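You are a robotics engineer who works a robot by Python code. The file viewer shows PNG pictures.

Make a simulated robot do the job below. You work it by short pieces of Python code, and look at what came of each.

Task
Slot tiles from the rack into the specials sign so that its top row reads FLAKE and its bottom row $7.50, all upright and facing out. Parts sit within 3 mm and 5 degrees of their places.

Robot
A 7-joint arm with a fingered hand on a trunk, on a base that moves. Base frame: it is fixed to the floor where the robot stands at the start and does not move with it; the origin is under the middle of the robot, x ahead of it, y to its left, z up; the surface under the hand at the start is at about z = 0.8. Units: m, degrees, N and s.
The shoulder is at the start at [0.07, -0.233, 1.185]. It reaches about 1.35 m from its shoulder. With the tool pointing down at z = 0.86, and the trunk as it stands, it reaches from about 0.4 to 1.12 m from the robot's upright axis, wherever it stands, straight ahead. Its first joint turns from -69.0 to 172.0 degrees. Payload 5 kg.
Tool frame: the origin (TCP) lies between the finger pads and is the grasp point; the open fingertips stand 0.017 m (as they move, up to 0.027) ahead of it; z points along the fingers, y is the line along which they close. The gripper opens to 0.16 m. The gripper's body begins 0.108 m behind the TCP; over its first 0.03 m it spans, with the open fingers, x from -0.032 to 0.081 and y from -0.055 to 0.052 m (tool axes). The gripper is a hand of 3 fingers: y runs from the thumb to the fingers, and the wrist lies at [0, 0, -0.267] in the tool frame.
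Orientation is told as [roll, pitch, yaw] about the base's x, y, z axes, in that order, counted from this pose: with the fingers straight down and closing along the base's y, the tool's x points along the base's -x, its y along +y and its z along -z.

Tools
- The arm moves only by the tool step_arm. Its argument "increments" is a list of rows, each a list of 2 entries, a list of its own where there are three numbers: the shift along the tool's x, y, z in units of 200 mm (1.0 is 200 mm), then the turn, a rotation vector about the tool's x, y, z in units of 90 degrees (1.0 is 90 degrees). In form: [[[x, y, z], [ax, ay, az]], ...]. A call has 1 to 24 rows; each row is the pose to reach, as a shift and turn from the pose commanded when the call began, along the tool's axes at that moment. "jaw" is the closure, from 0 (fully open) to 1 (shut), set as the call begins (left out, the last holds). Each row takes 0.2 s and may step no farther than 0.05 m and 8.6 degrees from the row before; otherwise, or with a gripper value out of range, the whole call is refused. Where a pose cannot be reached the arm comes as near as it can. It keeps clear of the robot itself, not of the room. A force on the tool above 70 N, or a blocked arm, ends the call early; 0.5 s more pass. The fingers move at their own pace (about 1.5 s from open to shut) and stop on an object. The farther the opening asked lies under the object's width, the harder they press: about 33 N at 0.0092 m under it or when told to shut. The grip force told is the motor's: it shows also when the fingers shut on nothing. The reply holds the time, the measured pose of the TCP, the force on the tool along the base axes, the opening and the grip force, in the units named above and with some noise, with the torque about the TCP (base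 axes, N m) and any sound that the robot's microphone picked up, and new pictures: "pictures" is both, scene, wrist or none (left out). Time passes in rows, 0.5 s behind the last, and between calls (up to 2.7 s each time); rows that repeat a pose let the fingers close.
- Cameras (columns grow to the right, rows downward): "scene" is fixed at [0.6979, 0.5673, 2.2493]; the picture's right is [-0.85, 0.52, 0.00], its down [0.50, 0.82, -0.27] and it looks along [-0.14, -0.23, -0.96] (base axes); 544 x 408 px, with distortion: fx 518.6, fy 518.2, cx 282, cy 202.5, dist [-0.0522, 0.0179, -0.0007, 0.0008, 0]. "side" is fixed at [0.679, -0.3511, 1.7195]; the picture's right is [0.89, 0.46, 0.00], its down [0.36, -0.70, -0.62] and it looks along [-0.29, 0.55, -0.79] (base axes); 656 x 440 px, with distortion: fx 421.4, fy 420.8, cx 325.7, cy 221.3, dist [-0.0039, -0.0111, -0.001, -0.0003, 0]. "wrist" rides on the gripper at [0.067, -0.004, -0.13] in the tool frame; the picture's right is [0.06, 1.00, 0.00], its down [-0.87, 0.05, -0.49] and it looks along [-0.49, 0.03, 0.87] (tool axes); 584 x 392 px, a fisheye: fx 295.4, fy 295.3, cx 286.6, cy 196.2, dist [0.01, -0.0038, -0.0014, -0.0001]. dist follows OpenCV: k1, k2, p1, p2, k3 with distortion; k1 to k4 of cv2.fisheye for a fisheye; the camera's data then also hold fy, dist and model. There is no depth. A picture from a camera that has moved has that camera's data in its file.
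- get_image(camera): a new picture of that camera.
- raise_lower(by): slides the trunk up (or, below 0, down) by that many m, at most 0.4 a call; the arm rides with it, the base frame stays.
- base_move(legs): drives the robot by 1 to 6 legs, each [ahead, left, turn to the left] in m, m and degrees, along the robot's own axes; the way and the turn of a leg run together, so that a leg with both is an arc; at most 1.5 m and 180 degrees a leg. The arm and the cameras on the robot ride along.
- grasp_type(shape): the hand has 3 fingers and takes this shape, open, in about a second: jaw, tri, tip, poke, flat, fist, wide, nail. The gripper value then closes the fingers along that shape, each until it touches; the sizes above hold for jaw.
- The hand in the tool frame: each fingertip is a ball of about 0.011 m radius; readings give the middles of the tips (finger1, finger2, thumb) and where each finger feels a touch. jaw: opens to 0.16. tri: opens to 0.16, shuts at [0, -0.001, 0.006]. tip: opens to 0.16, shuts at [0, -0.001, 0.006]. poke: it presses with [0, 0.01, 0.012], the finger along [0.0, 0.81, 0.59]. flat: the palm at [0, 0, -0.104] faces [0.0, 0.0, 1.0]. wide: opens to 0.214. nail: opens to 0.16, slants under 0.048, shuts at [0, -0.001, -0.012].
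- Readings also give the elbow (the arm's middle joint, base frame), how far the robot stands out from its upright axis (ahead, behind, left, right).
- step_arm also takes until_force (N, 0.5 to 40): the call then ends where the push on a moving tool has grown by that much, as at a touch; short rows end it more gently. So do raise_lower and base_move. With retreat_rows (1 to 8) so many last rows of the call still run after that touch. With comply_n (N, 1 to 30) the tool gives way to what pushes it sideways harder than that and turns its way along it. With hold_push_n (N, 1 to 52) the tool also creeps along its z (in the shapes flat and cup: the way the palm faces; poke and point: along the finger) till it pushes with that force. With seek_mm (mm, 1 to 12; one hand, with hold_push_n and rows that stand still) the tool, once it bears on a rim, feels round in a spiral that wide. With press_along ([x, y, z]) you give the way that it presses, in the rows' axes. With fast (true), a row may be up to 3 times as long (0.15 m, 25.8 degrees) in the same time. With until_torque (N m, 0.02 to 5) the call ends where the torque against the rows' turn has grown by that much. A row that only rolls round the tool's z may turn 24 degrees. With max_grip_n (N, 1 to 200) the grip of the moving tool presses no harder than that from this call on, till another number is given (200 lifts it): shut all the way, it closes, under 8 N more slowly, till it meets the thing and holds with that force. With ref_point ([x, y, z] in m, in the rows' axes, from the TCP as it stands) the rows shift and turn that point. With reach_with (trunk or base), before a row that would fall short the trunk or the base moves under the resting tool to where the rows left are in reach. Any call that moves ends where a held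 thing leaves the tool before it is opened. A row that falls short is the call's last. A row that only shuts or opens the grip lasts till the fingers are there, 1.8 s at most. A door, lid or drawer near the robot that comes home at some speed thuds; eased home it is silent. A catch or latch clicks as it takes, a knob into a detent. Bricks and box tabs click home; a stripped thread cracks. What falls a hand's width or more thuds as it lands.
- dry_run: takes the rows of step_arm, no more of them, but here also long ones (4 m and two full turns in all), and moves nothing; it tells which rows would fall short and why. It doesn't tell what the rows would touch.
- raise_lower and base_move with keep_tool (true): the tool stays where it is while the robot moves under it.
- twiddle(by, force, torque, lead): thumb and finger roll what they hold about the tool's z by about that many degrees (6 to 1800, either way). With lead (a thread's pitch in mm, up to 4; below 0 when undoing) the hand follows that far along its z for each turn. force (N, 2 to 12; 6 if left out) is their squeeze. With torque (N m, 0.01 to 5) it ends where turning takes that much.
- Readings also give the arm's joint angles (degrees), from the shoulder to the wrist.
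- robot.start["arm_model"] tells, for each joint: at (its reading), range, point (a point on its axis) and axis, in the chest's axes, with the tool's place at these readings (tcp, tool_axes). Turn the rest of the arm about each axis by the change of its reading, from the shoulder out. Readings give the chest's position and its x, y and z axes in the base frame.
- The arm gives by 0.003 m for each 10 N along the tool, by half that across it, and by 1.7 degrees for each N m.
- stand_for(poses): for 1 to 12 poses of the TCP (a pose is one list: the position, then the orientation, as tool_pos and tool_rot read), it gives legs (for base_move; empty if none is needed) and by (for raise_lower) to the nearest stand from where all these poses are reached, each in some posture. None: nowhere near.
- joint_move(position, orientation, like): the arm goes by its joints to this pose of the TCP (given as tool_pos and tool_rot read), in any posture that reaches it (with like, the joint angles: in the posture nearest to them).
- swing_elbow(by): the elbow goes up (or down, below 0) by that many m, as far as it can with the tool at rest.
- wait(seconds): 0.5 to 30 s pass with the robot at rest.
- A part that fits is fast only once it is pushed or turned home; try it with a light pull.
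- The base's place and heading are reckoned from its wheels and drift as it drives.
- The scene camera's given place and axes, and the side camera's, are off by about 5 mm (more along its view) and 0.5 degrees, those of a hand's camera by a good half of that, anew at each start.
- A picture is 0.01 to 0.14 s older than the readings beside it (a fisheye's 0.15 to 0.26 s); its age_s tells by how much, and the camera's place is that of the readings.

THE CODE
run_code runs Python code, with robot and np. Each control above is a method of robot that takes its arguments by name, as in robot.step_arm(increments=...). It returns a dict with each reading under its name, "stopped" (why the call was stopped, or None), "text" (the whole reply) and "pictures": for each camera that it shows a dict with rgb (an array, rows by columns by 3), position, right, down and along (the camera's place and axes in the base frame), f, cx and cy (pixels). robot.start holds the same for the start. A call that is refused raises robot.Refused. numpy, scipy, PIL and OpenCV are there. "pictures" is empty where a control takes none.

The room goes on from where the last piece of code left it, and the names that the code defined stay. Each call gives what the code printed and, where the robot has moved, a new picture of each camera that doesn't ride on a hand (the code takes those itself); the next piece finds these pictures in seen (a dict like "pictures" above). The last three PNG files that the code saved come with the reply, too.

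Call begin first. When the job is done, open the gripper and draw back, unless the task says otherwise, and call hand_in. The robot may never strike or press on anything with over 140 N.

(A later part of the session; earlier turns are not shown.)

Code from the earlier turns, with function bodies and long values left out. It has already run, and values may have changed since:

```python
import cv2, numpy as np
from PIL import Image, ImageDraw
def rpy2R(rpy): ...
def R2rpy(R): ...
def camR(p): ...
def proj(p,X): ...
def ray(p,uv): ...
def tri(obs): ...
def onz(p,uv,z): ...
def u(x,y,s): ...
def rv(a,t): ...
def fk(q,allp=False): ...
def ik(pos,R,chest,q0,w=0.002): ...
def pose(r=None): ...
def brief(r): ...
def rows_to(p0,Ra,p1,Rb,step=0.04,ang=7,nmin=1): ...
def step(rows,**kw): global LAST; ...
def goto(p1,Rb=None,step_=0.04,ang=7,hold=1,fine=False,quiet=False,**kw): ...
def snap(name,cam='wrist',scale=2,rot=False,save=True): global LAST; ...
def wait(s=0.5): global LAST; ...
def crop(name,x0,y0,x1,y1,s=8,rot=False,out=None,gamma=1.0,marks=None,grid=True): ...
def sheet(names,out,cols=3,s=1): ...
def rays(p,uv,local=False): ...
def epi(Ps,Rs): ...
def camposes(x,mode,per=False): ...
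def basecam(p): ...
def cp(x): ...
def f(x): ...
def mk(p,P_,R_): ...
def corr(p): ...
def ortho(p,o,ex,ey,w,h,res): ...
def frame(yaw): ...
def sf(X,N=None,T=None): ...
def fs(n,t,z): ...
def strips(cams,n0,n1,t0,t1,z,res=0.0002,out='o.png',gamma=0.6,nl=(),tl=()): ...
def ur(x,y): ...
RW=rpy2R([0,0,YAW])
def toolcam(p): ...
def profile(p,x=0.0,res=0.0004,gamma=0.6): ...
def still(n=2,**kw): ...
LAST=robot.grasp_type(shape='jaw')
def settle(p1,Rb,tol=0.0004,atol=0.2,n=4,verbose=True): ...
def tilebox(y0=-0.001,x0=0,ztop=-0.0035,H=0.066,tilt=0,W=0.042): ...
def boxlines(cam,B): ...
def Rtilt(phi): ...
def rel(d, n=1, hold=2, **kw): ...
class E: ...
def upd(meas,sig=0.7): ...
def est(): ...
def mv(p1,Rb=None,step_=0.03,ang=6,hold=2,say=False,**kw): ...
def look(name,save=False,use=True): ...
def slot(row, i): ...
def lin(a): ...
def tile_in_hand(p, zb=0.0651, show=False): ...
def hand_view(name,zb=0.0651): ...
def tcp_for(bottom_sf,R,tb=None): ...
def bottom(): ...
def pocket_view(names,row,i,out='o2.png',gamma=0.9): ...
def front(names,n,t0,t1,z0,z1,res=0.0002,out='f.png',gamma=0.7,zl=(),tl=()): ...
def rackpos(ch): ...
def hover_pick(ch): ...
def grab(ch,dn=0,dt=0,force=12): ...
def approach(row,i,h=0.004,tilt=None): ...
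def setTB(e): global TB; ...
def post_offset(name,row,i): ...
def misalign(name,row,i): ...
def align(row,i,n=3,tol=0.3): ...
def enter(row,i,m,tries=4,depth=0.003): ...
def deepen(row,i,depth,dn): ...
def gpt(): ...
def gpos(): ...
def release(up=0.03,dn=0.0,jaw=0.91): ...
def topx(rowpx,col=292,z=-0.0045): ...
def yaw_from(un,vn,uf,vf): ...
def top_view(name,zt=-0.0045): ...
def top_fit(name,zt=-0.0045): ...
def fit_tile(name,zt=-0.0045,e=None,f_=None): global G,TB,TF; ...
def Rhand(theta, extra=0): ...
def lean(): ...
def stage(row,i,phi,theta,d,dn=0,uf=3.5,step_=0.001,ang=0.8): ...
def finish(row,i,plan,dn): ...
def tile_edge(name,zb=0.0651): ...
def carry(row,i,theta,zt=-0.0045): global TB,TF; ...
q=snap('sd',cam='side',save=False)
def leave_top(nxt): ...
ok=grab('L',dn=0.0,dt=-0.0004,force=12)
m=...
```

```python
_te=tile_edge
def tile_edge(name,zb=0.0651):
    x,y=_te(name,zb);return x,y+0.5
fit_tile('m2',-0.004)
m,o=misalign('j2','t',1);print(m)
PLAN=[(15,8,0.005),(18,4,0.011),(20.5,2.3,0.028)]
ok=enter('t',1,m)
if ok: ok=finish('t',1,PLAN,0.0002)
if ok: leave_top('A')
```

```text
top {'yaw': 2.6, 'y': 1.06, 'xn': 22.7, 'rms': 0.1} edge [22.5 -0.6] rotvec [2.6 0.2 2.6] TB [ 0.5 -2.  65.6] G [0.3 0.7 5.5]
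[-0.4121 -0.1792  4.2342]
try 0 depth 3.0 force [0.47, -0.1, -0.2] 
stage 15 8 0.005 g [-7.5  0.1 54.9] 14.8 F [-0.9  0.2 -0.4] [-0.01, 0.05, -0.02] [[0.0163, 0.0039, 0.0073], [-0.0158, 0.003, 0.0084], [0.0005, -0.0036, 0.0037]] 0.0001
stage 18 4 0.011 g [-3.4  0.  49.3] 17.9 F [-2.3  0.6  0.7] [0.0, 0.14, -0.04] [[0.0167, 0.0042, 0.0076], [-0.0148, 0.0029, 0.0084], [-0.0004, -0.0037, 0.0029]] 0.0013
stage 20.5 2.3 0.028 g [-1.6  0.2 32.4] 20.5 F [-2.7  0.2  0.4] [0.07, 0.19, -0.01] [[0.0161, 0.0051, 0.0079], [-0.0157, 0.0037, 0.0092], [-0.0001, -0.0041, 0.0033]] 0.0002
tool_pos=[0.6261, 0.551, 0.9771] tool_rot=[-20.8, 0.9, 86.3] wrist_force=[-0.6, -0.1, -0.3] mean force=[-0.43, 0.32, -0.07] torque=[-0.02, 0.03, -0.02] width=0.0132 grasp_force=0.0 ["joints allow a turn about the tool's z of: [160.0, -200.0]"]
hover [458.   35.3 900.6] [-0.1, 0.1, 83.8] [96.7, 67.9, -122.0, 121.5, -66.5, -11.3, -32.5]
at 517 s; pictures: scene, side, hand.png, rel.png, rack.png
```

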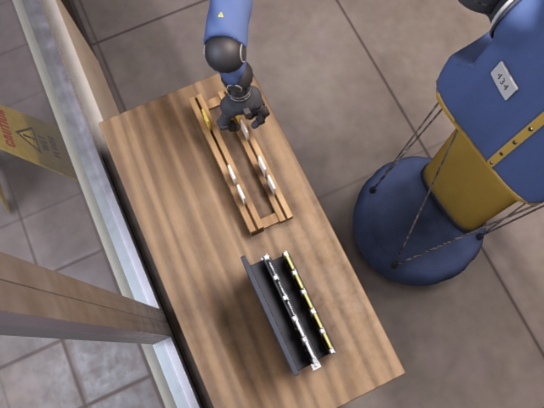

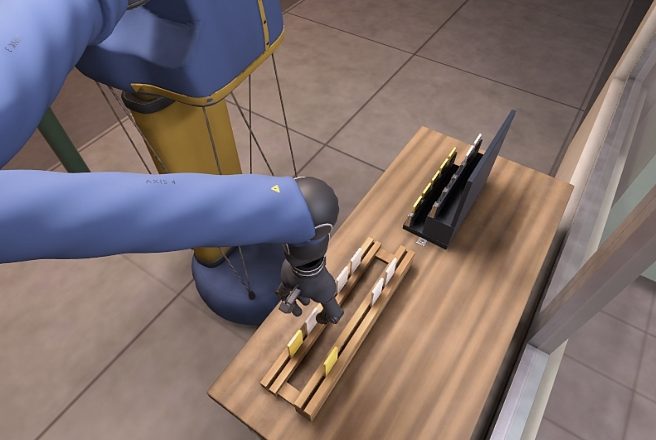

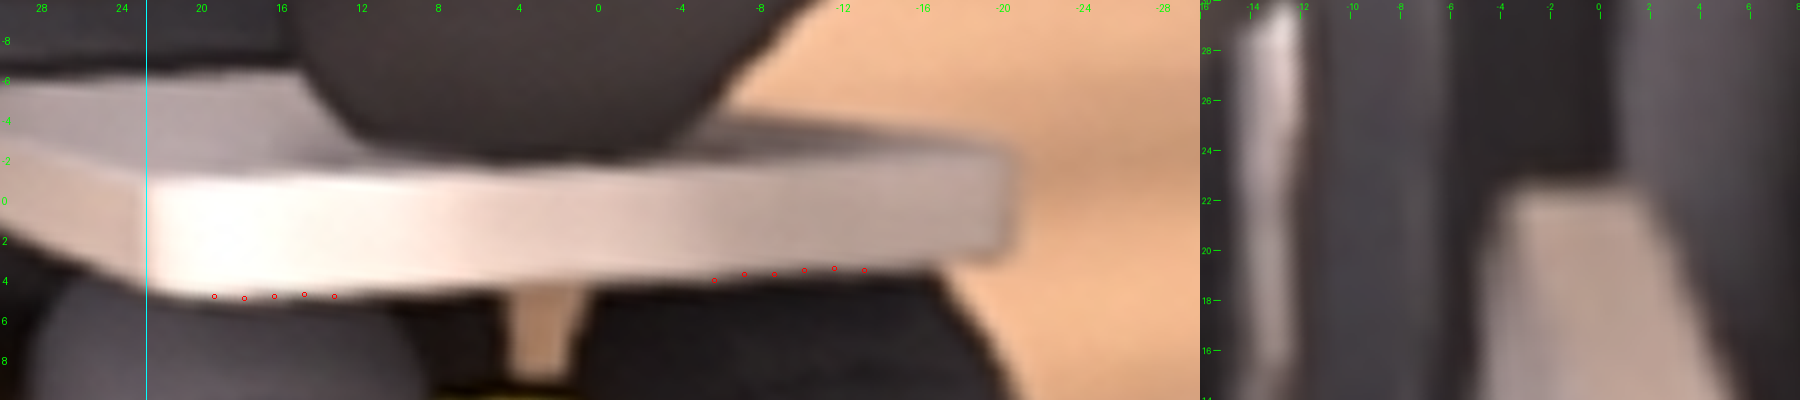

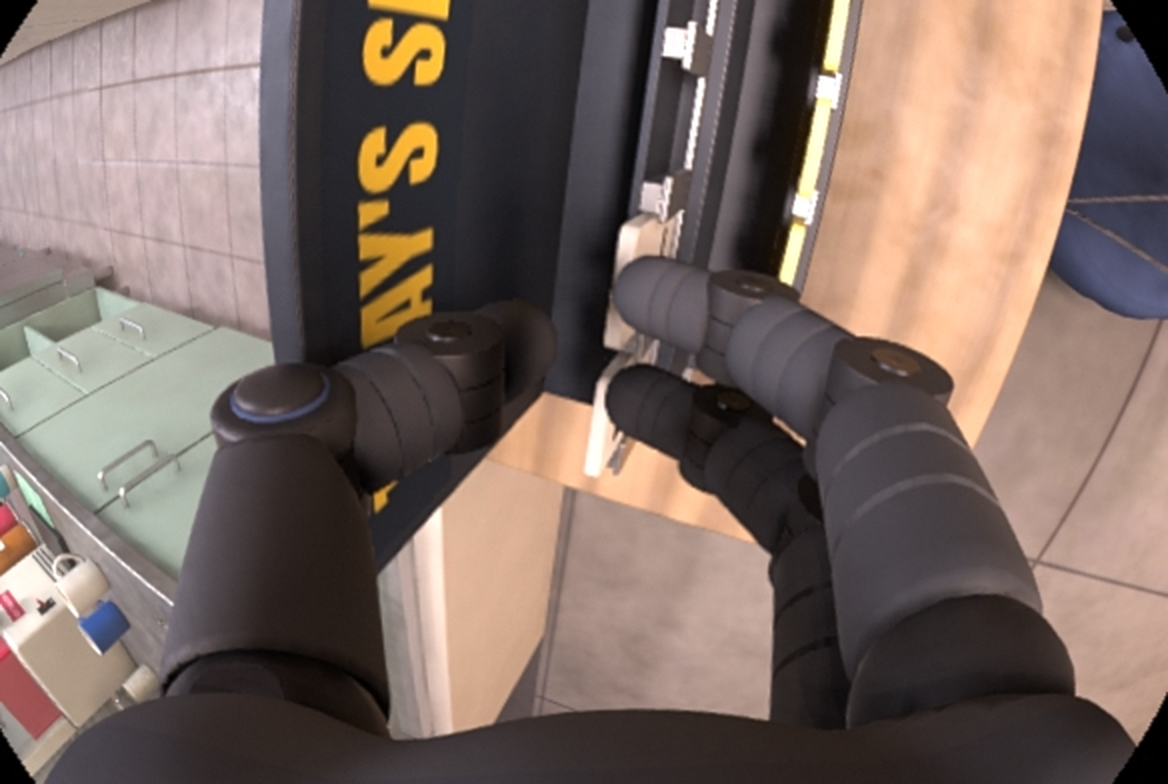

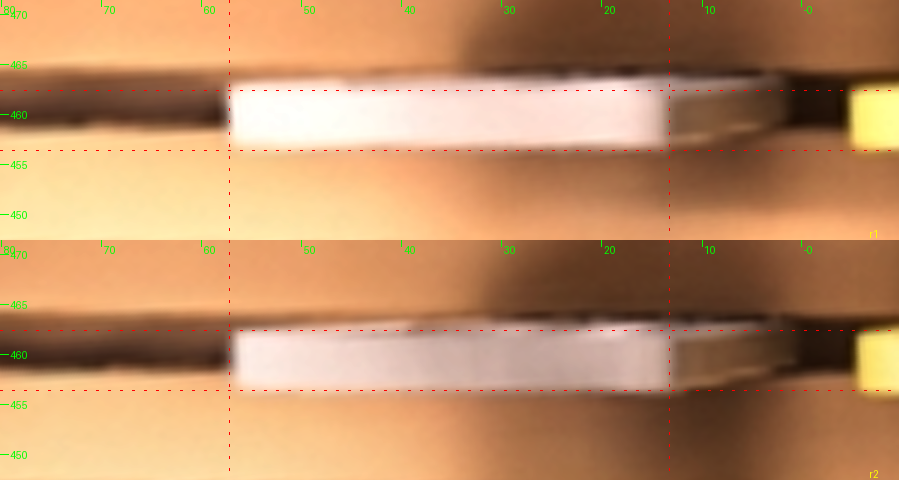

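```python
ok=grab('A',dn=0.0,dt=-0.0002,force=12);print(ok)
if ok and carry('t',2,13,-0.004):
    approach('t',2);m=align('t',2,tol=0.45)
```

```text
grip at [458.4  35.1 876.4]
tool_pos=[0.4601, -0.0127, 0.876] tool_rot=[-0.1, 0.1, 83.8] wrist_force=[-0.5, 0.0, -0.3] mean force=[-0.24, -0.11, 0.4] torque=[0.01, 0.03, 0.03] width=0.0028 grasp_force=11.8 ['touch: [[0.0145, 0.004, 0.0063], [-0.0142, 0.0044, 0.0047], [-0.0003, -0.0015, 0.0042]]', "joints allow a turn about the tool's z of: [200.0, -140.0]"]
True
top {'yaw': -3.19, 'y': 1.31, 'xn': 23.4, 'rms': 0.04} edge [21.4  -2.66] rotvec [ 2.6 -1.2 -3.2] TB [-0.6 -1.9 65.2] G [0.7 0.8 5.5]
top {'yaw': -3.19, 'y': 1.31, 'xn': 23.4, 'rms': 0.04} edge [21.4  -2.49] rotvec [ 2.5 -1.2 -3.2] TB [-0.6 -1.7 65.2] G [0.7 0.9 5.5]
[-10.2, 0.4, 81.0] 10.2 [[0.0145, 0.0108, 0.0061], [-0.0147, 0.013, 0.0058], [0.0001, -0.0117, 0.0059]]
bottom-slot [ 0.21 -0.1   3.28] [0.17, 0.09, -0.38]
misalign [ 0.81 -0.25  3.28] post [-0.6   0.15 10.7   7.6 ]
misalign [ 0.24 -0.16  3.21] post [-0.3   0.35 10.5   7.2 ]
at 544 s; pictures: scene, side, hand.png, o2.png
```

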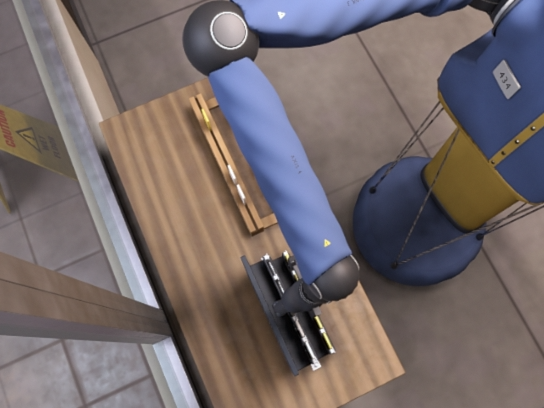

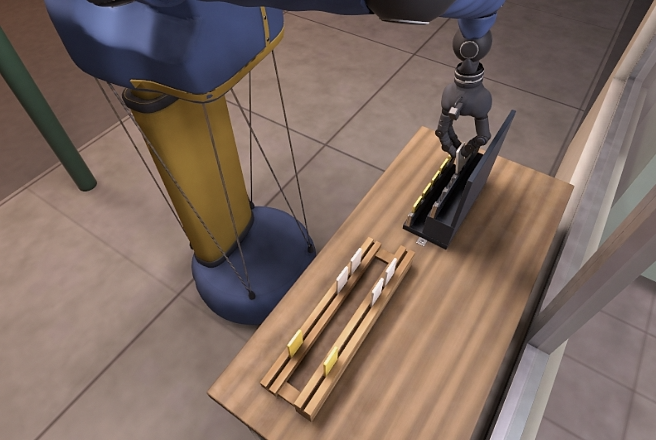

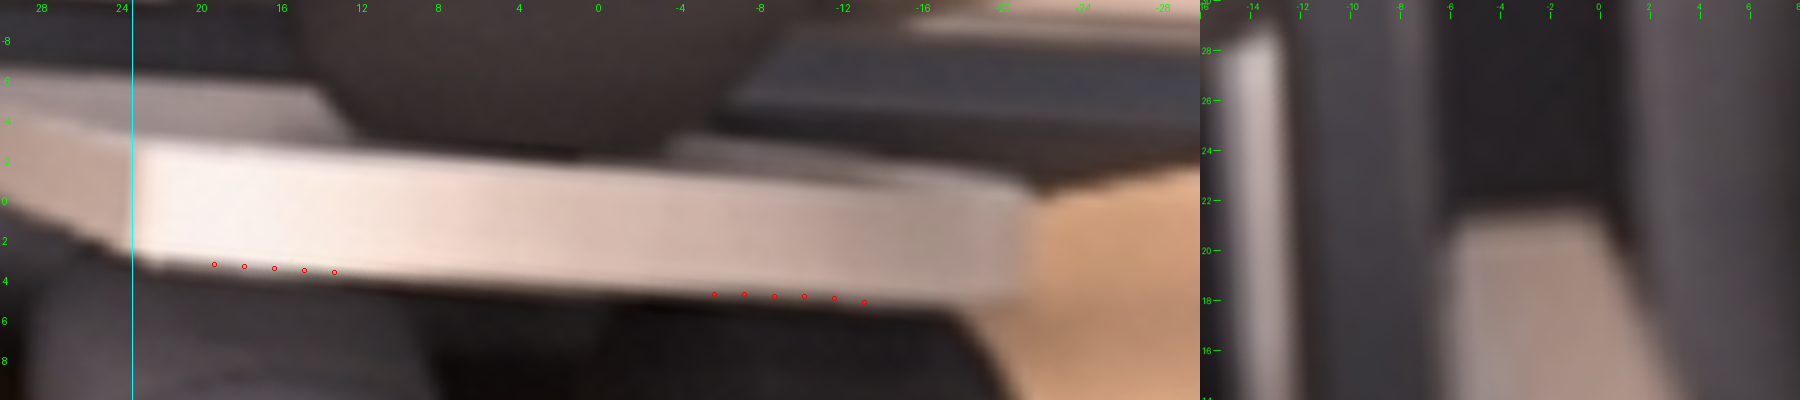

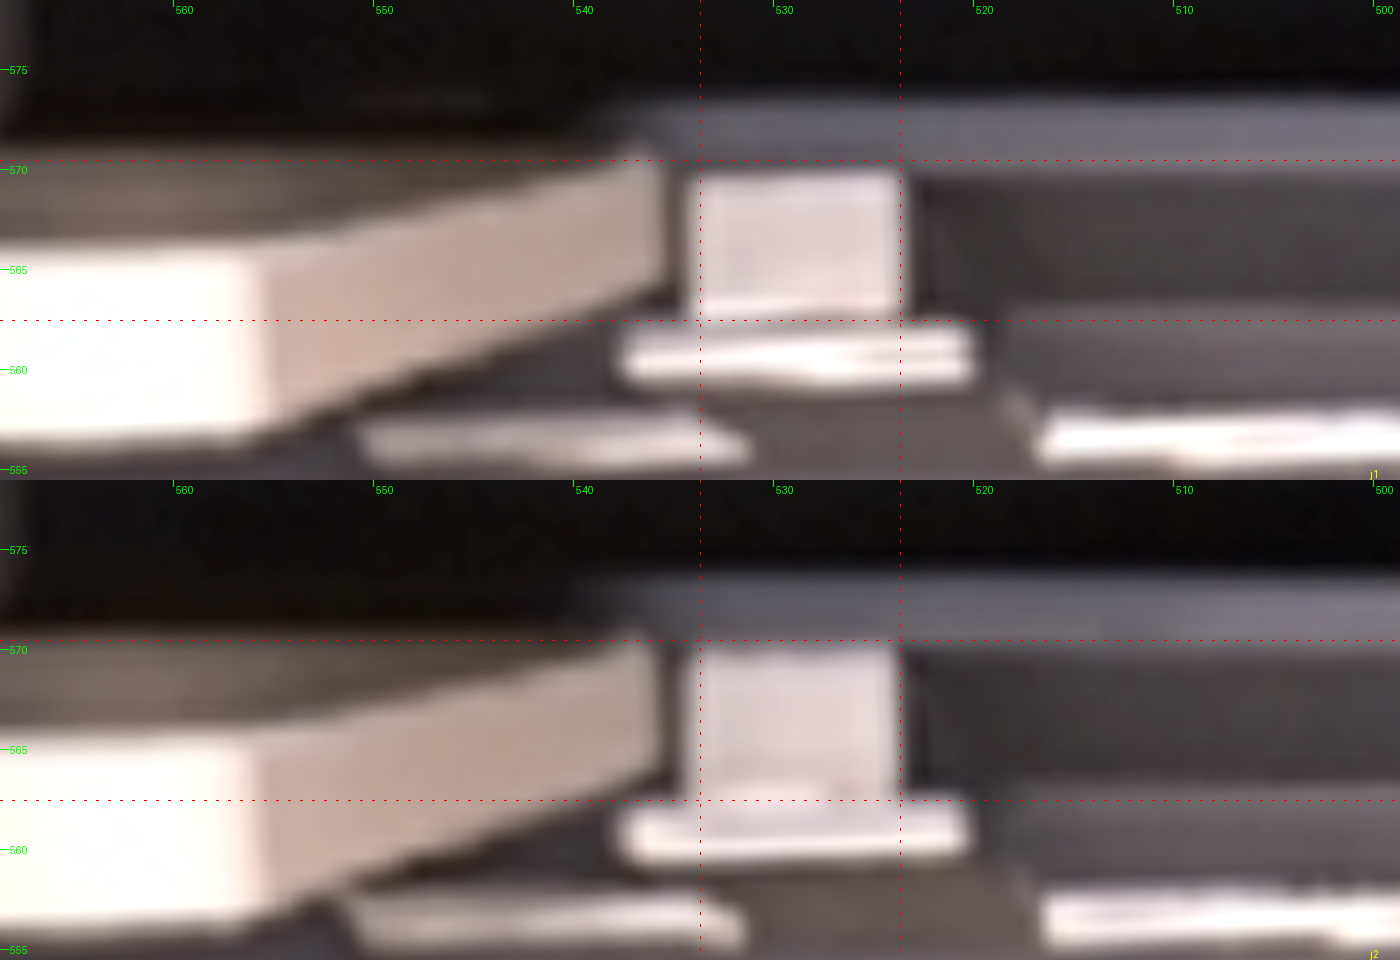

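```python
fit_tile('m2',-0.0048)
ok=enter('t',2,np.array([0.4,-0.35]),depth=0.0033)
if ok: ok=finish('t',2,PLAN,-0.0003)
if ok: leave_top('K')
```

```text
top {'yaw': -3.15, 'y': 1.27, 'xn': 23.7, 'rms': 0.06} edge [21.6  -2.47] rotvec [ 2.5 -1.2 -3.1] TB [-0.4 -1.7 64.3] G [1.  0.8 5.5]
try 0 depth 3.3 force [0.57, 0.05, -0.21] 
stage 15 8 0.005 g [-7.8  0.  53.4] 14.9 F [-1.1  0.3 -0.4] [0.0, 0.06, -0.02] [[0.0145, 0.0023, 0.0067], [-0.0163, 0.0046, 0.007], [0.0015, -0.0032, 0.004]] 0.0016
stage 18 4 0.011 g [-3.6 -0.1 47.8] 18.2 F [-2.5  0.   0.5] [0.03, 0.14, 0.0] [[0.0154, 0.0025, 0.008], [-0.0167, 0.0061, 0.0067], [0.0015, -0.0036, 0.0029]] 0.0027
stage 20.5 2.3 0.028 g [-2.1 -0.6 30.7] 20.3 F [-2.8 -0.1  0.9] [0.04, 0.16, 0.02] [[0.0156, 0.0032, 0.0091], [-0.0163, 0.005, 0.0079], [0.0007, -0.0039, 0.0024]] 0.002
tool_pos=[0.6195, 0.4947, 0.9752] tool_rot=[-20.6, 0.0, 80.5] wrist_force=[0.0, -0.3, -1.6] mean force=[-0.68, 0.06, 0.14] torque=[0.0, 0.0, 0.03] width=0.0129 grasp_force=0.0 ["joints allow a turn about the tool's z of: [150.0, -200.0]"]
hover [459.  220.6 901.9] [-0.2, 0.2, 83.8] [97.7, 45.9, -124.9, 123.9, -62.5, -11.5, -9.5]
at 571 s; pictures: scene, side, hand.png, rel.png, rack.png
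```

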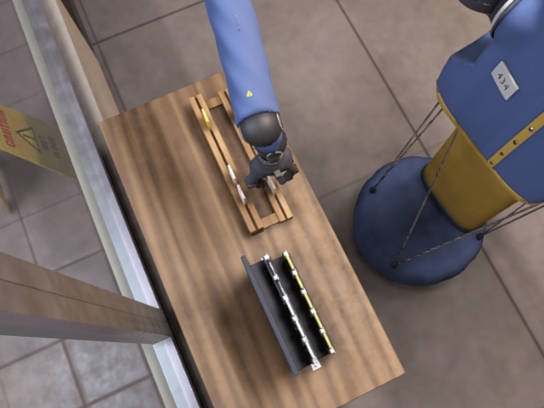

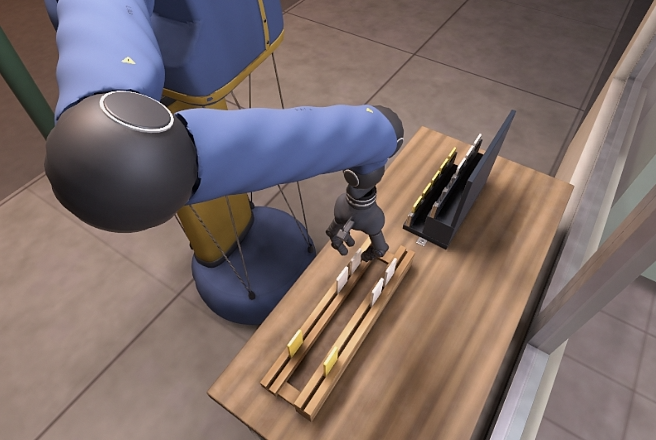

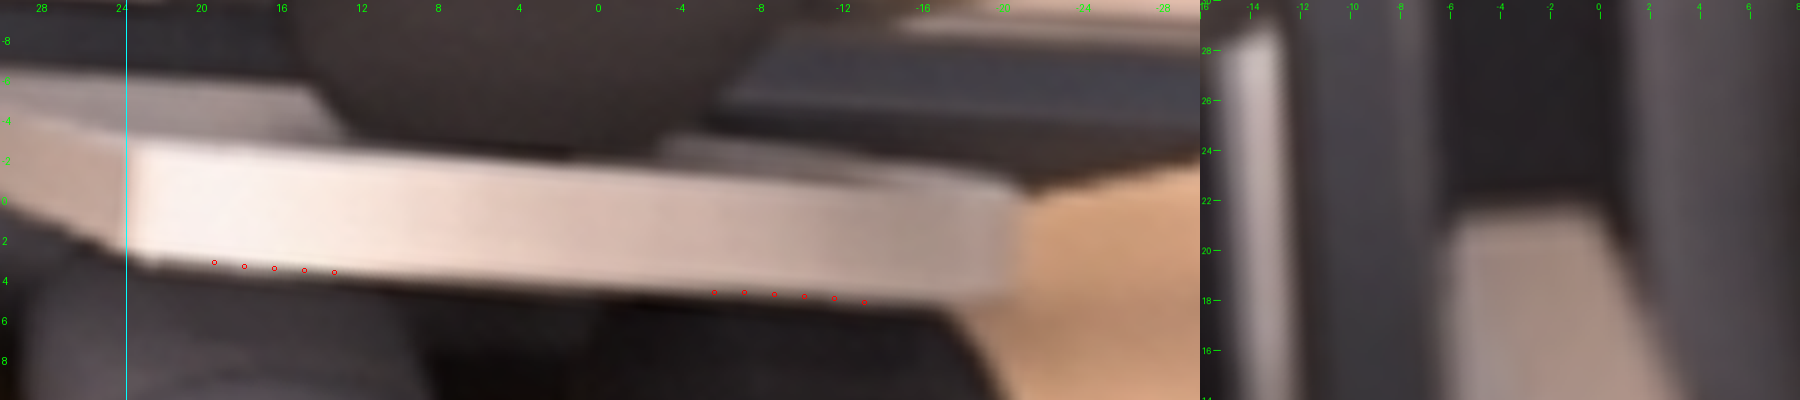

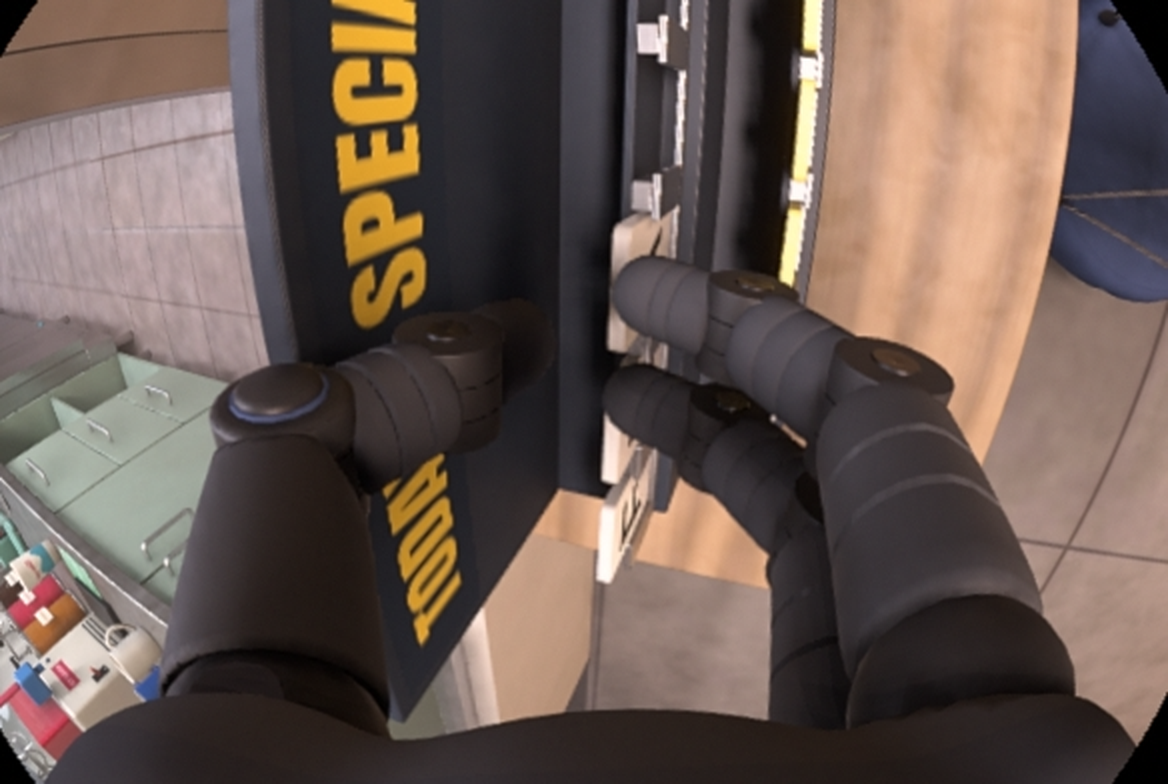

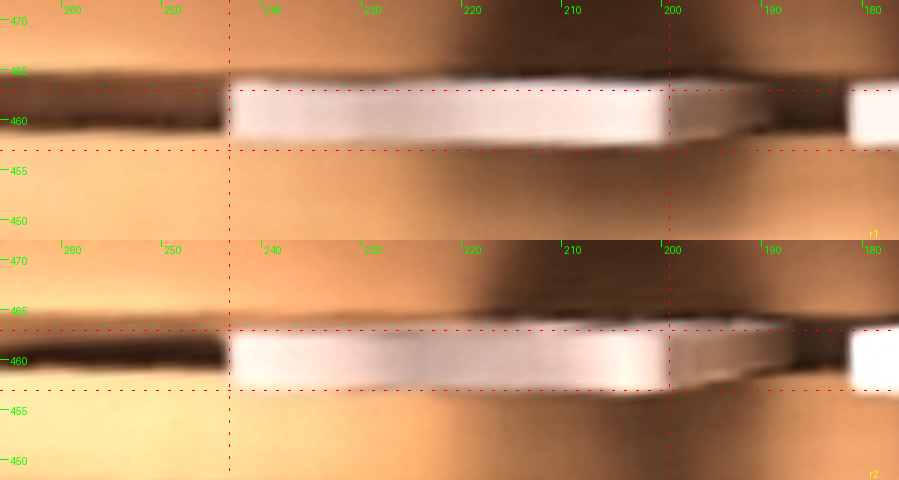

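```python
ok=grab('K',dn=0.0002,dt=0.0,force=12);print(ok)
if ok and carry('t',3,13,-0.0043):
    approach('t',3);m=align('t',3,tol=0.45)
```

```text
grip at [458.8 221.4 876.4]
tool_pos=[0.4792, 0.1724, 0.8765] tool_rot=[-0.1, 0.2, 83.8] wrist_force=[-0.2, 0.2, -0.3] mean force=[-0.15, 0.13, -0.08] torque=[0.01, 0.0, -0.01] width=0.0023 grasp_force=12.0 ['touch: [[0.0153, 0.0019, 0.0056], [-0.0146, 0.0037, 0.0061], [0.0001, -0.0032, 0.0042]]', "joints allow a turn about the tool's z of: [180.0, -160.0]"]
True
top {'yaw': -1.66, 'y': 0.11, 'xn': 22.4, 'rms': 0.04} edge [20.8  -1.39] rotvec [ 1.1 -0.9 -1.7] TB [-1.2 -1.2 65. ] G [-0.2 -0.1  5.5]
top {'yaw': -1.75, 'y': 0.14, 'xn': 22.4, 'rms': 0.04} edge [20.8  -1.31] rotvec [ 1.  -0.9 -1.7] TB [-1.2 -1.1 65. ] G [-0.2 -0.1  5.5]
[-11.6, 0.3, 82.5] 11.6 [[0.0152, 0.0105, 0.0062], [-0.0156, 0.0127, 0.0058], [0.0003, -0.0123, 0.0041]]
bottom-slot [0.58 0.06 4.05] [0.01, 0.16, -0.19]
misalign [ 1.63 -0.24  4.05] post [-1.05  0.3  10.6   7.1 ]
misalign [0.02 0.12 4.1 ] post [-0.85  0.6  10.4   7.5 ]
at 595 s; pictures: scene, side, hand.png, o2.png
```

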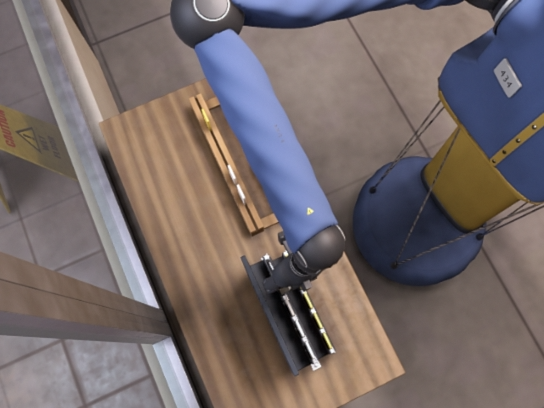

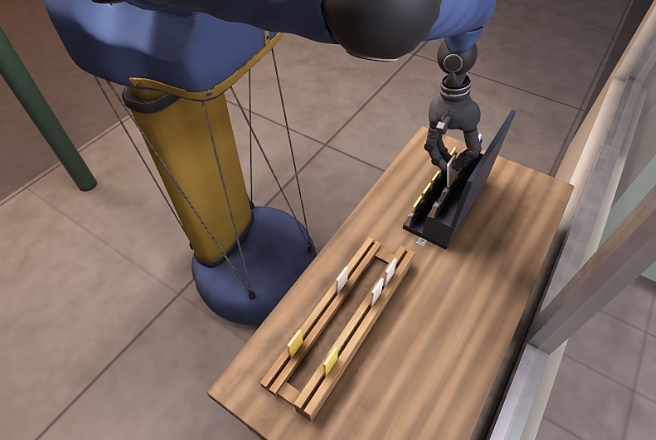

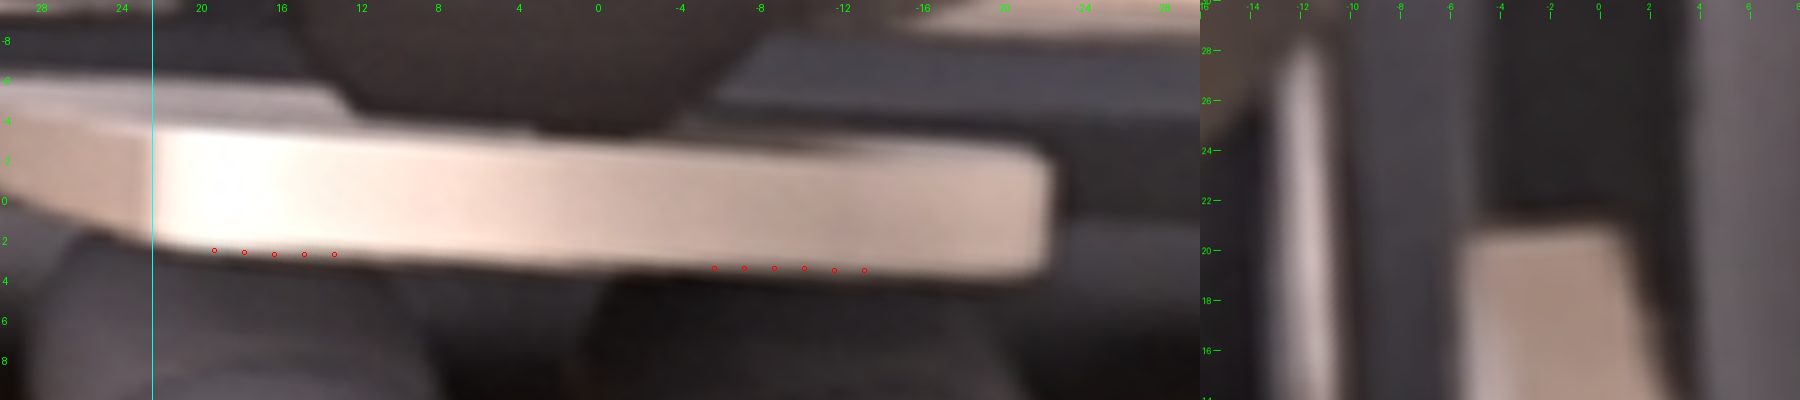

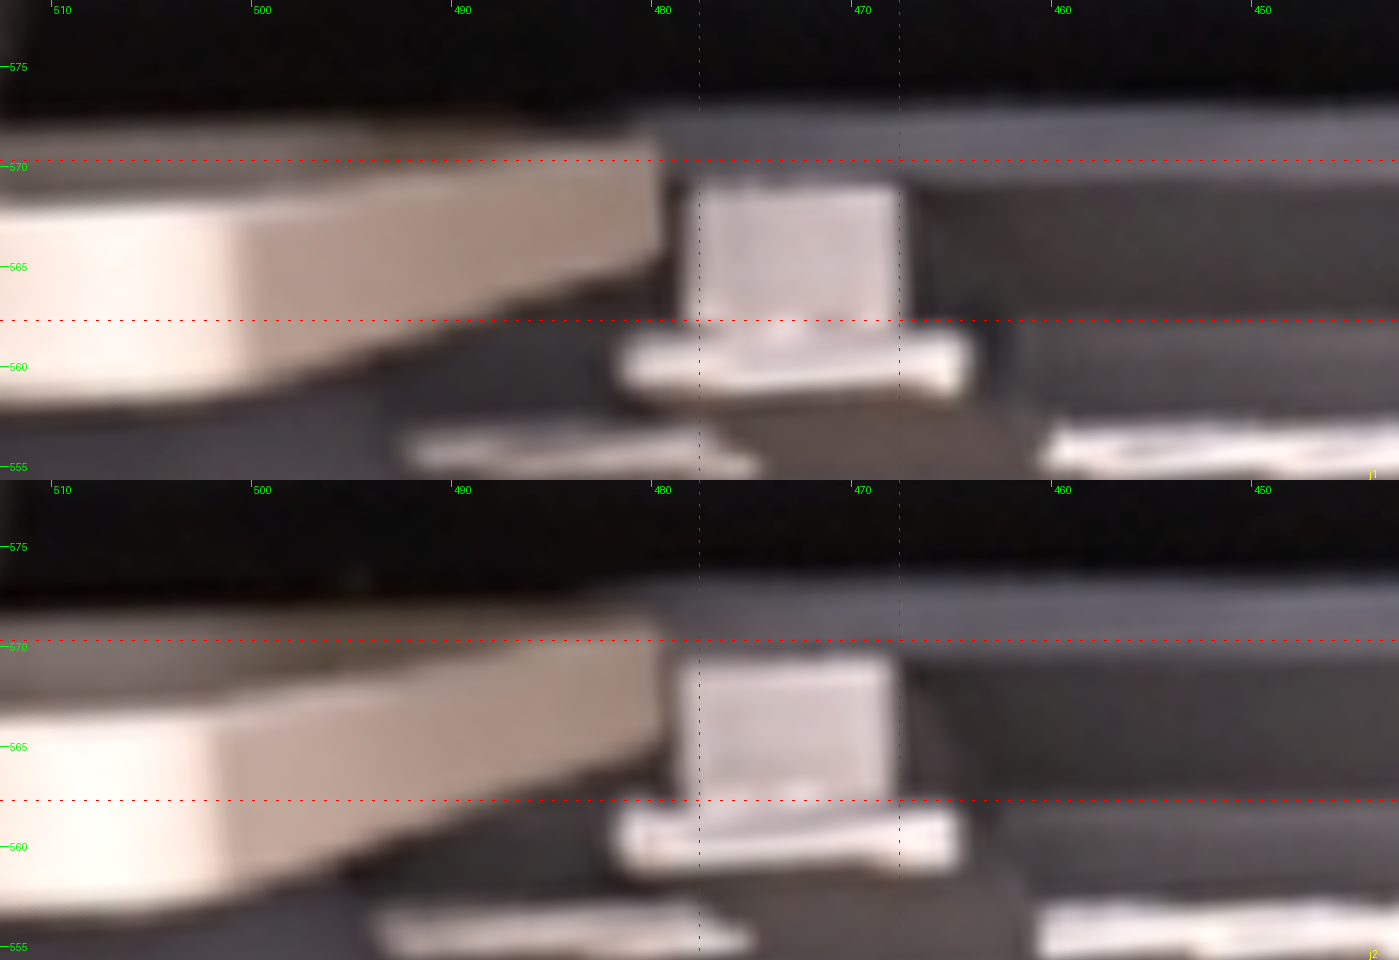

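```python
brief(still(5));look('j3')
S=slot('t',3)
mv(E.p+[0,0,0.012],step_=0.004,hold=2)
mv(tcp_for(S+[-0.03,0,0.02],pose()[1]),step_=0.01,hold=4);wait(3);look('m3')
Image.fromarray(np.vstack([np.hstack([hand_view(n,0.0653).resize((450,300)) for n in('m2','j1','j3','m3')])])).save('c1.png')
print(fit_tile('m3',-0.0043),LAST['fingertips'])
```

```text
tool_pos=[0.5994, 0.441, 1.0066] tool_rot=[-11.6, 0.3, 82.5] wrist_force=[1.3, 0.9, -0.1] mean force=[0.17, 0.0, 0.0] torque=[-0.01, 0.01, 0.0] width=0.0025 grasp_force=12.1 ['touch: [[0.0146, 0.0026, 0.0057], [-0.0158, 0.0029, 0.0054], [0.0001, -0.0031, 0.0051]]', "joints allow a turn about the tool's z of: [160.0, -190.0]"]
top {'yaw': -1.79, 'y': 0.19, 'xn': 22.3, 'rms': 0.06} edge [21.5  -2.37] rotvec [ 1.9 -0.2 -1.8] TB [-0.5 -2.1 65.2] G [-0.2 -0.2  5.5]
True [[0.0152, 0.0105, 0.0062], [-0.015, 0.0112, 0.0066], [-0.0002, -0.0128, 0.0047]]
at 602 s; pictures: scene, side, c1.png, hand.png
```

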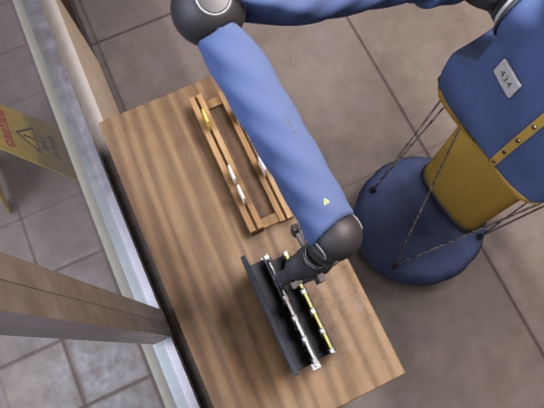

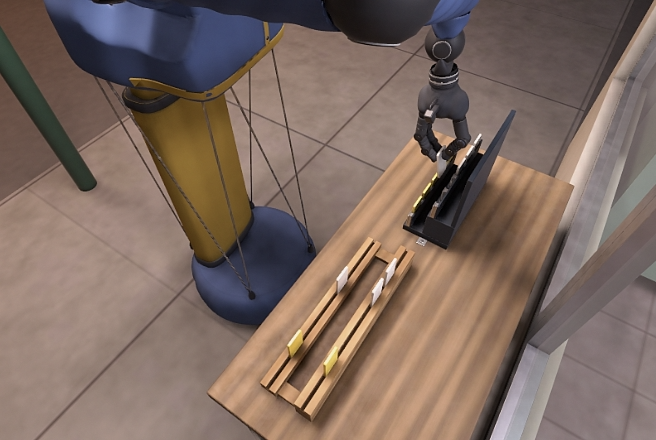

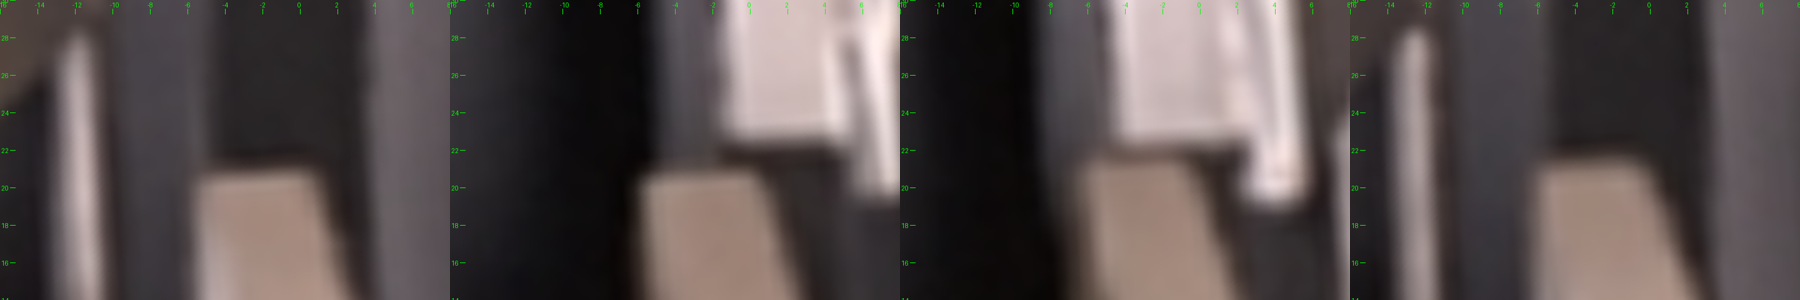

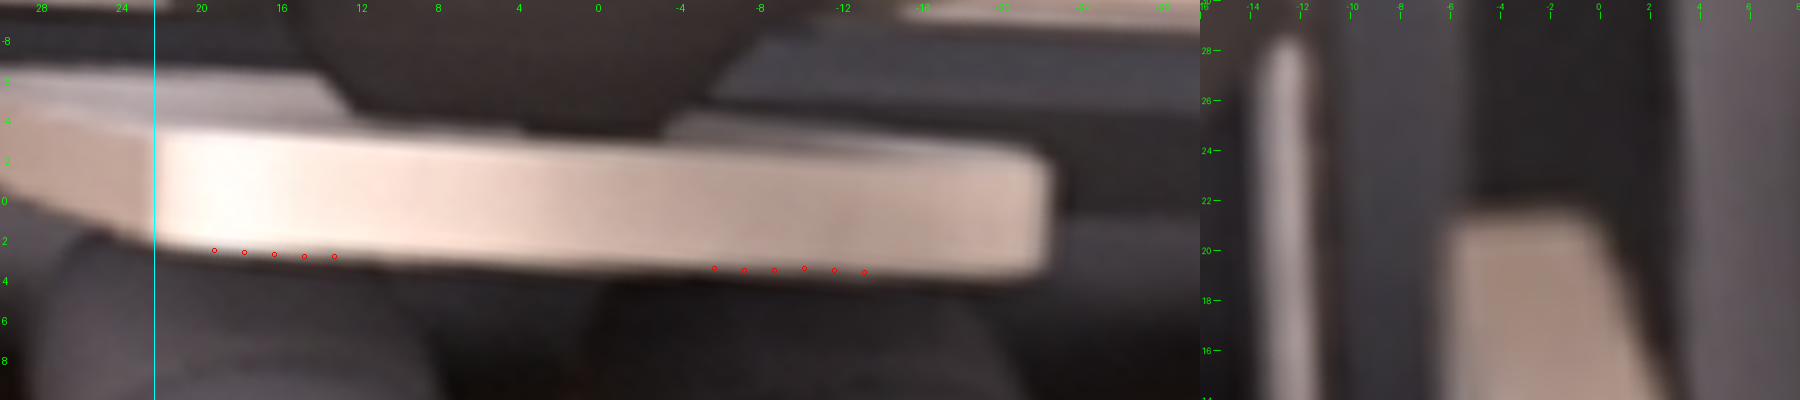

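```python
Rc=Rhand(13);mv(tcp_for(S+[-0.03,0,0.02],Rc),Rc,hold=4);wait(2);look('m2')
if fit_tile('m2',-0.0045):
    approach('t',3);m=align('t',3,tol=0.45)
```

```text
top {'yaw': -1.79, 'y': 0.19, 'xn': 22.3, 'rms': 0.06} edge [21.5  -2.37] rotvec [ 1.9 -0.2 -1.8] TB [-0.5 -2.1 65. ] G [-0.2 -0.2  5.5]
bottom-slot [0.62 0.3  4.28] [-0.01, -0.12, -0.31]
misalign [0.57 1.   4.28] post [ 0.05 -0.7  10.6   7.5 ]
misalign [ 0.43 -1.01  4.14] post [-0.15  0.3  10.2   7.1 ]
misalign [ 0.16 -0.15  3.85] post [-0.2   0.15 10.3   7.2 ]
at 612 s; pictures: scene, side, hand.png, o2.png
```

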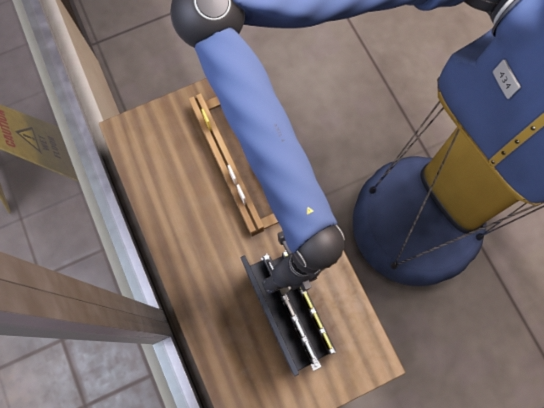

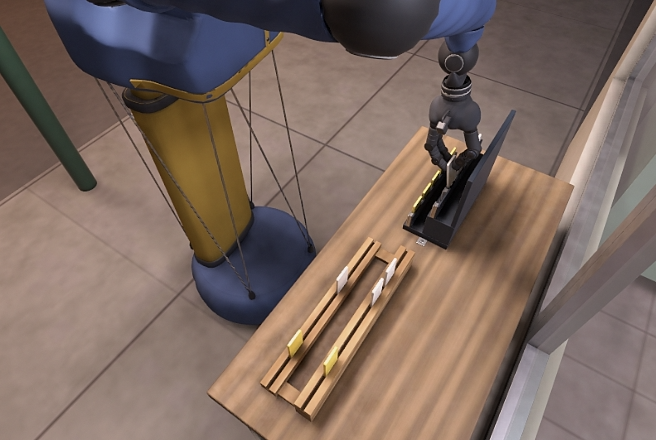

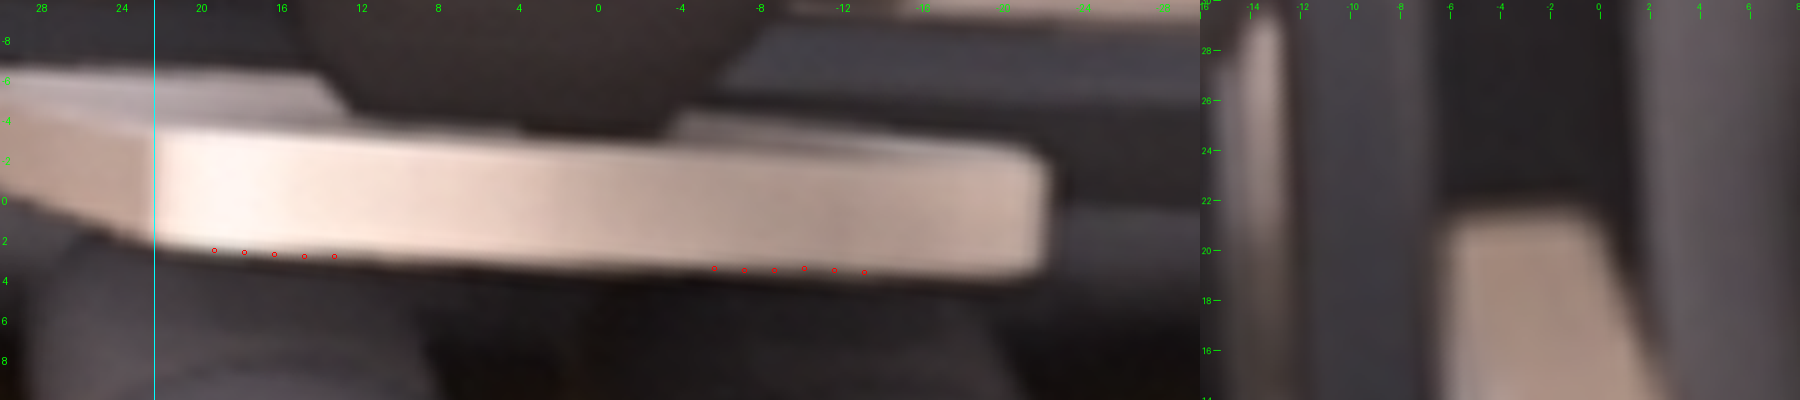

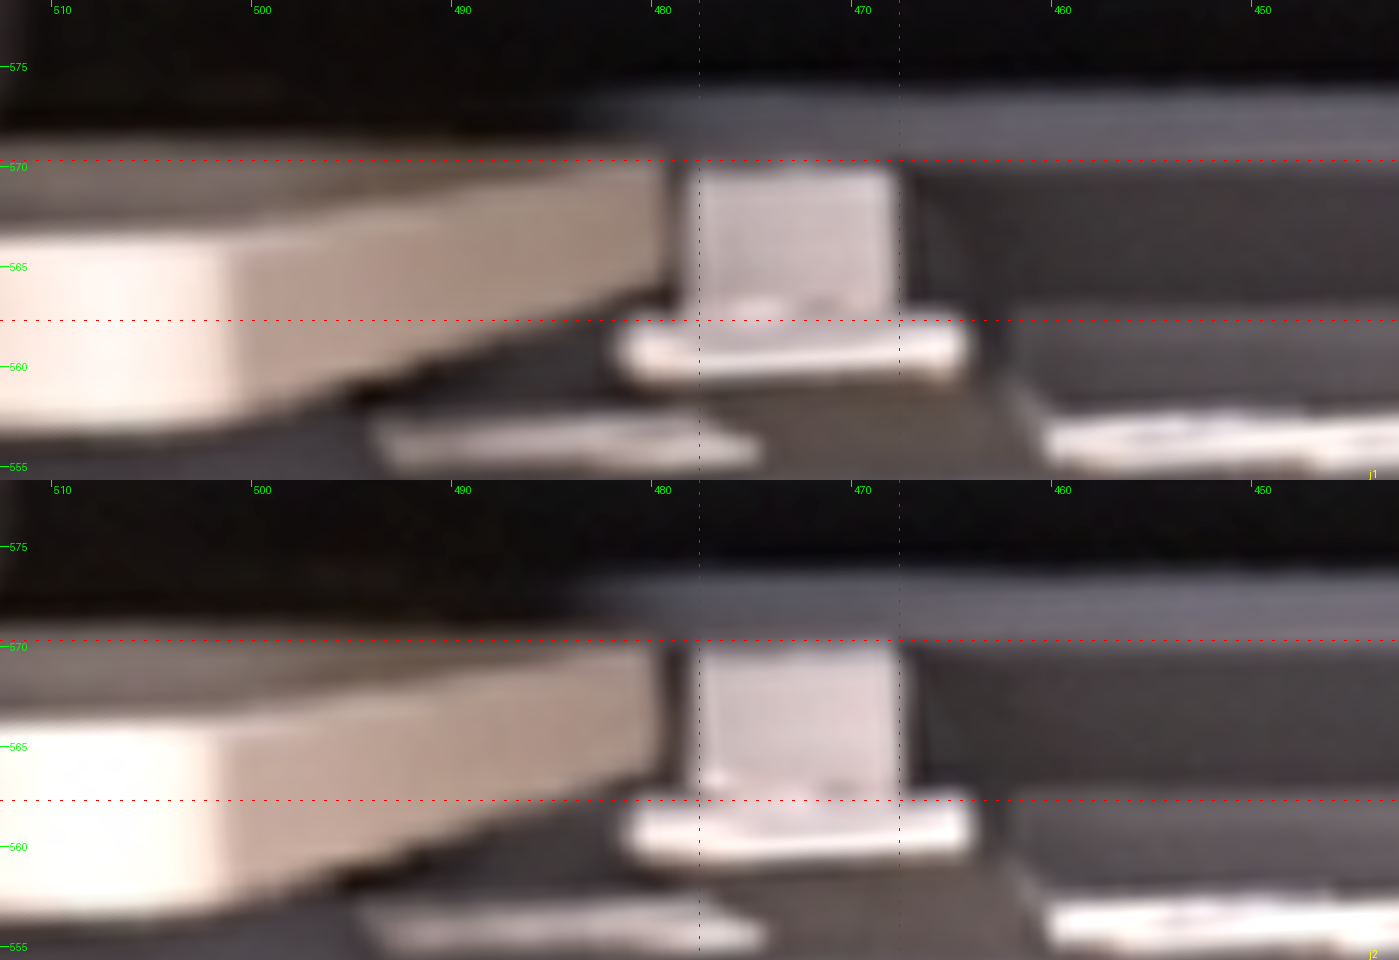

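```python
ok=enter('t',3,np.array([0.2,-0.25]),depth=0.0033)
if ok: ok=finish('t',3,PLAN,-0.0003)
if ok: leave_top('E')
```

```text
try 0 depth 3.2 force [-0.49, -0.09, -0.22] 
stage 15 8 0.005 g [-8.2  0.5 53.9] 15.0 F [-0.9  0.1 -0. ] [0.01, 0.06, 0.05] [[0.0149, 0.0028, 0.007], [-0.0145, 0.0037, 0.0068], [0.0001, -0.0041, 0.003]] 0.0023
stage 18 4 0.011 g [-3.6  0.3 48.5] 17.8 F [-1.9  1.3  0.2] [0.06, 0.11, 0.02] [[0.0155, 0.0018, 0.008], [-0.0146, 0.003, 0.008], [-0.0004, -0.0052, 0.0027]] 0.0013
stage 20.5 2.3 0.028 g [-2.   0.1 31.5] 20.6 F [-3.4  0.2  0.3] [0.05, 0.2, 0.02] [[0.0149, 0.0031, 0.0086], [-0.0148, 0.0044, 0.0088], [0.0002, -0.0049, 0.0016]] 0.0029
tool_pos=[0.6119, 0.441, 0.9762] tool_rot=[-20.8, -0.5, 82.3] wrist_force=[0.1, 0.7, -0.1] mean force=[-0.61, 0.07, 0.0] torque=[0.02, 0.02, 0.01] width=0.0127 grasp_force=0.1 ["joints allow a turn about the tool's z of: [160.0, -190.0]"]
hover [548.3 221.1 937.6] [0.0, -0.1, 83.8] [100.0, 44.0, -123.4, 114.0, -62.9, -3.9, -16.1]
at 638 s; pictures: scene, side, rel.png, rack.png
```

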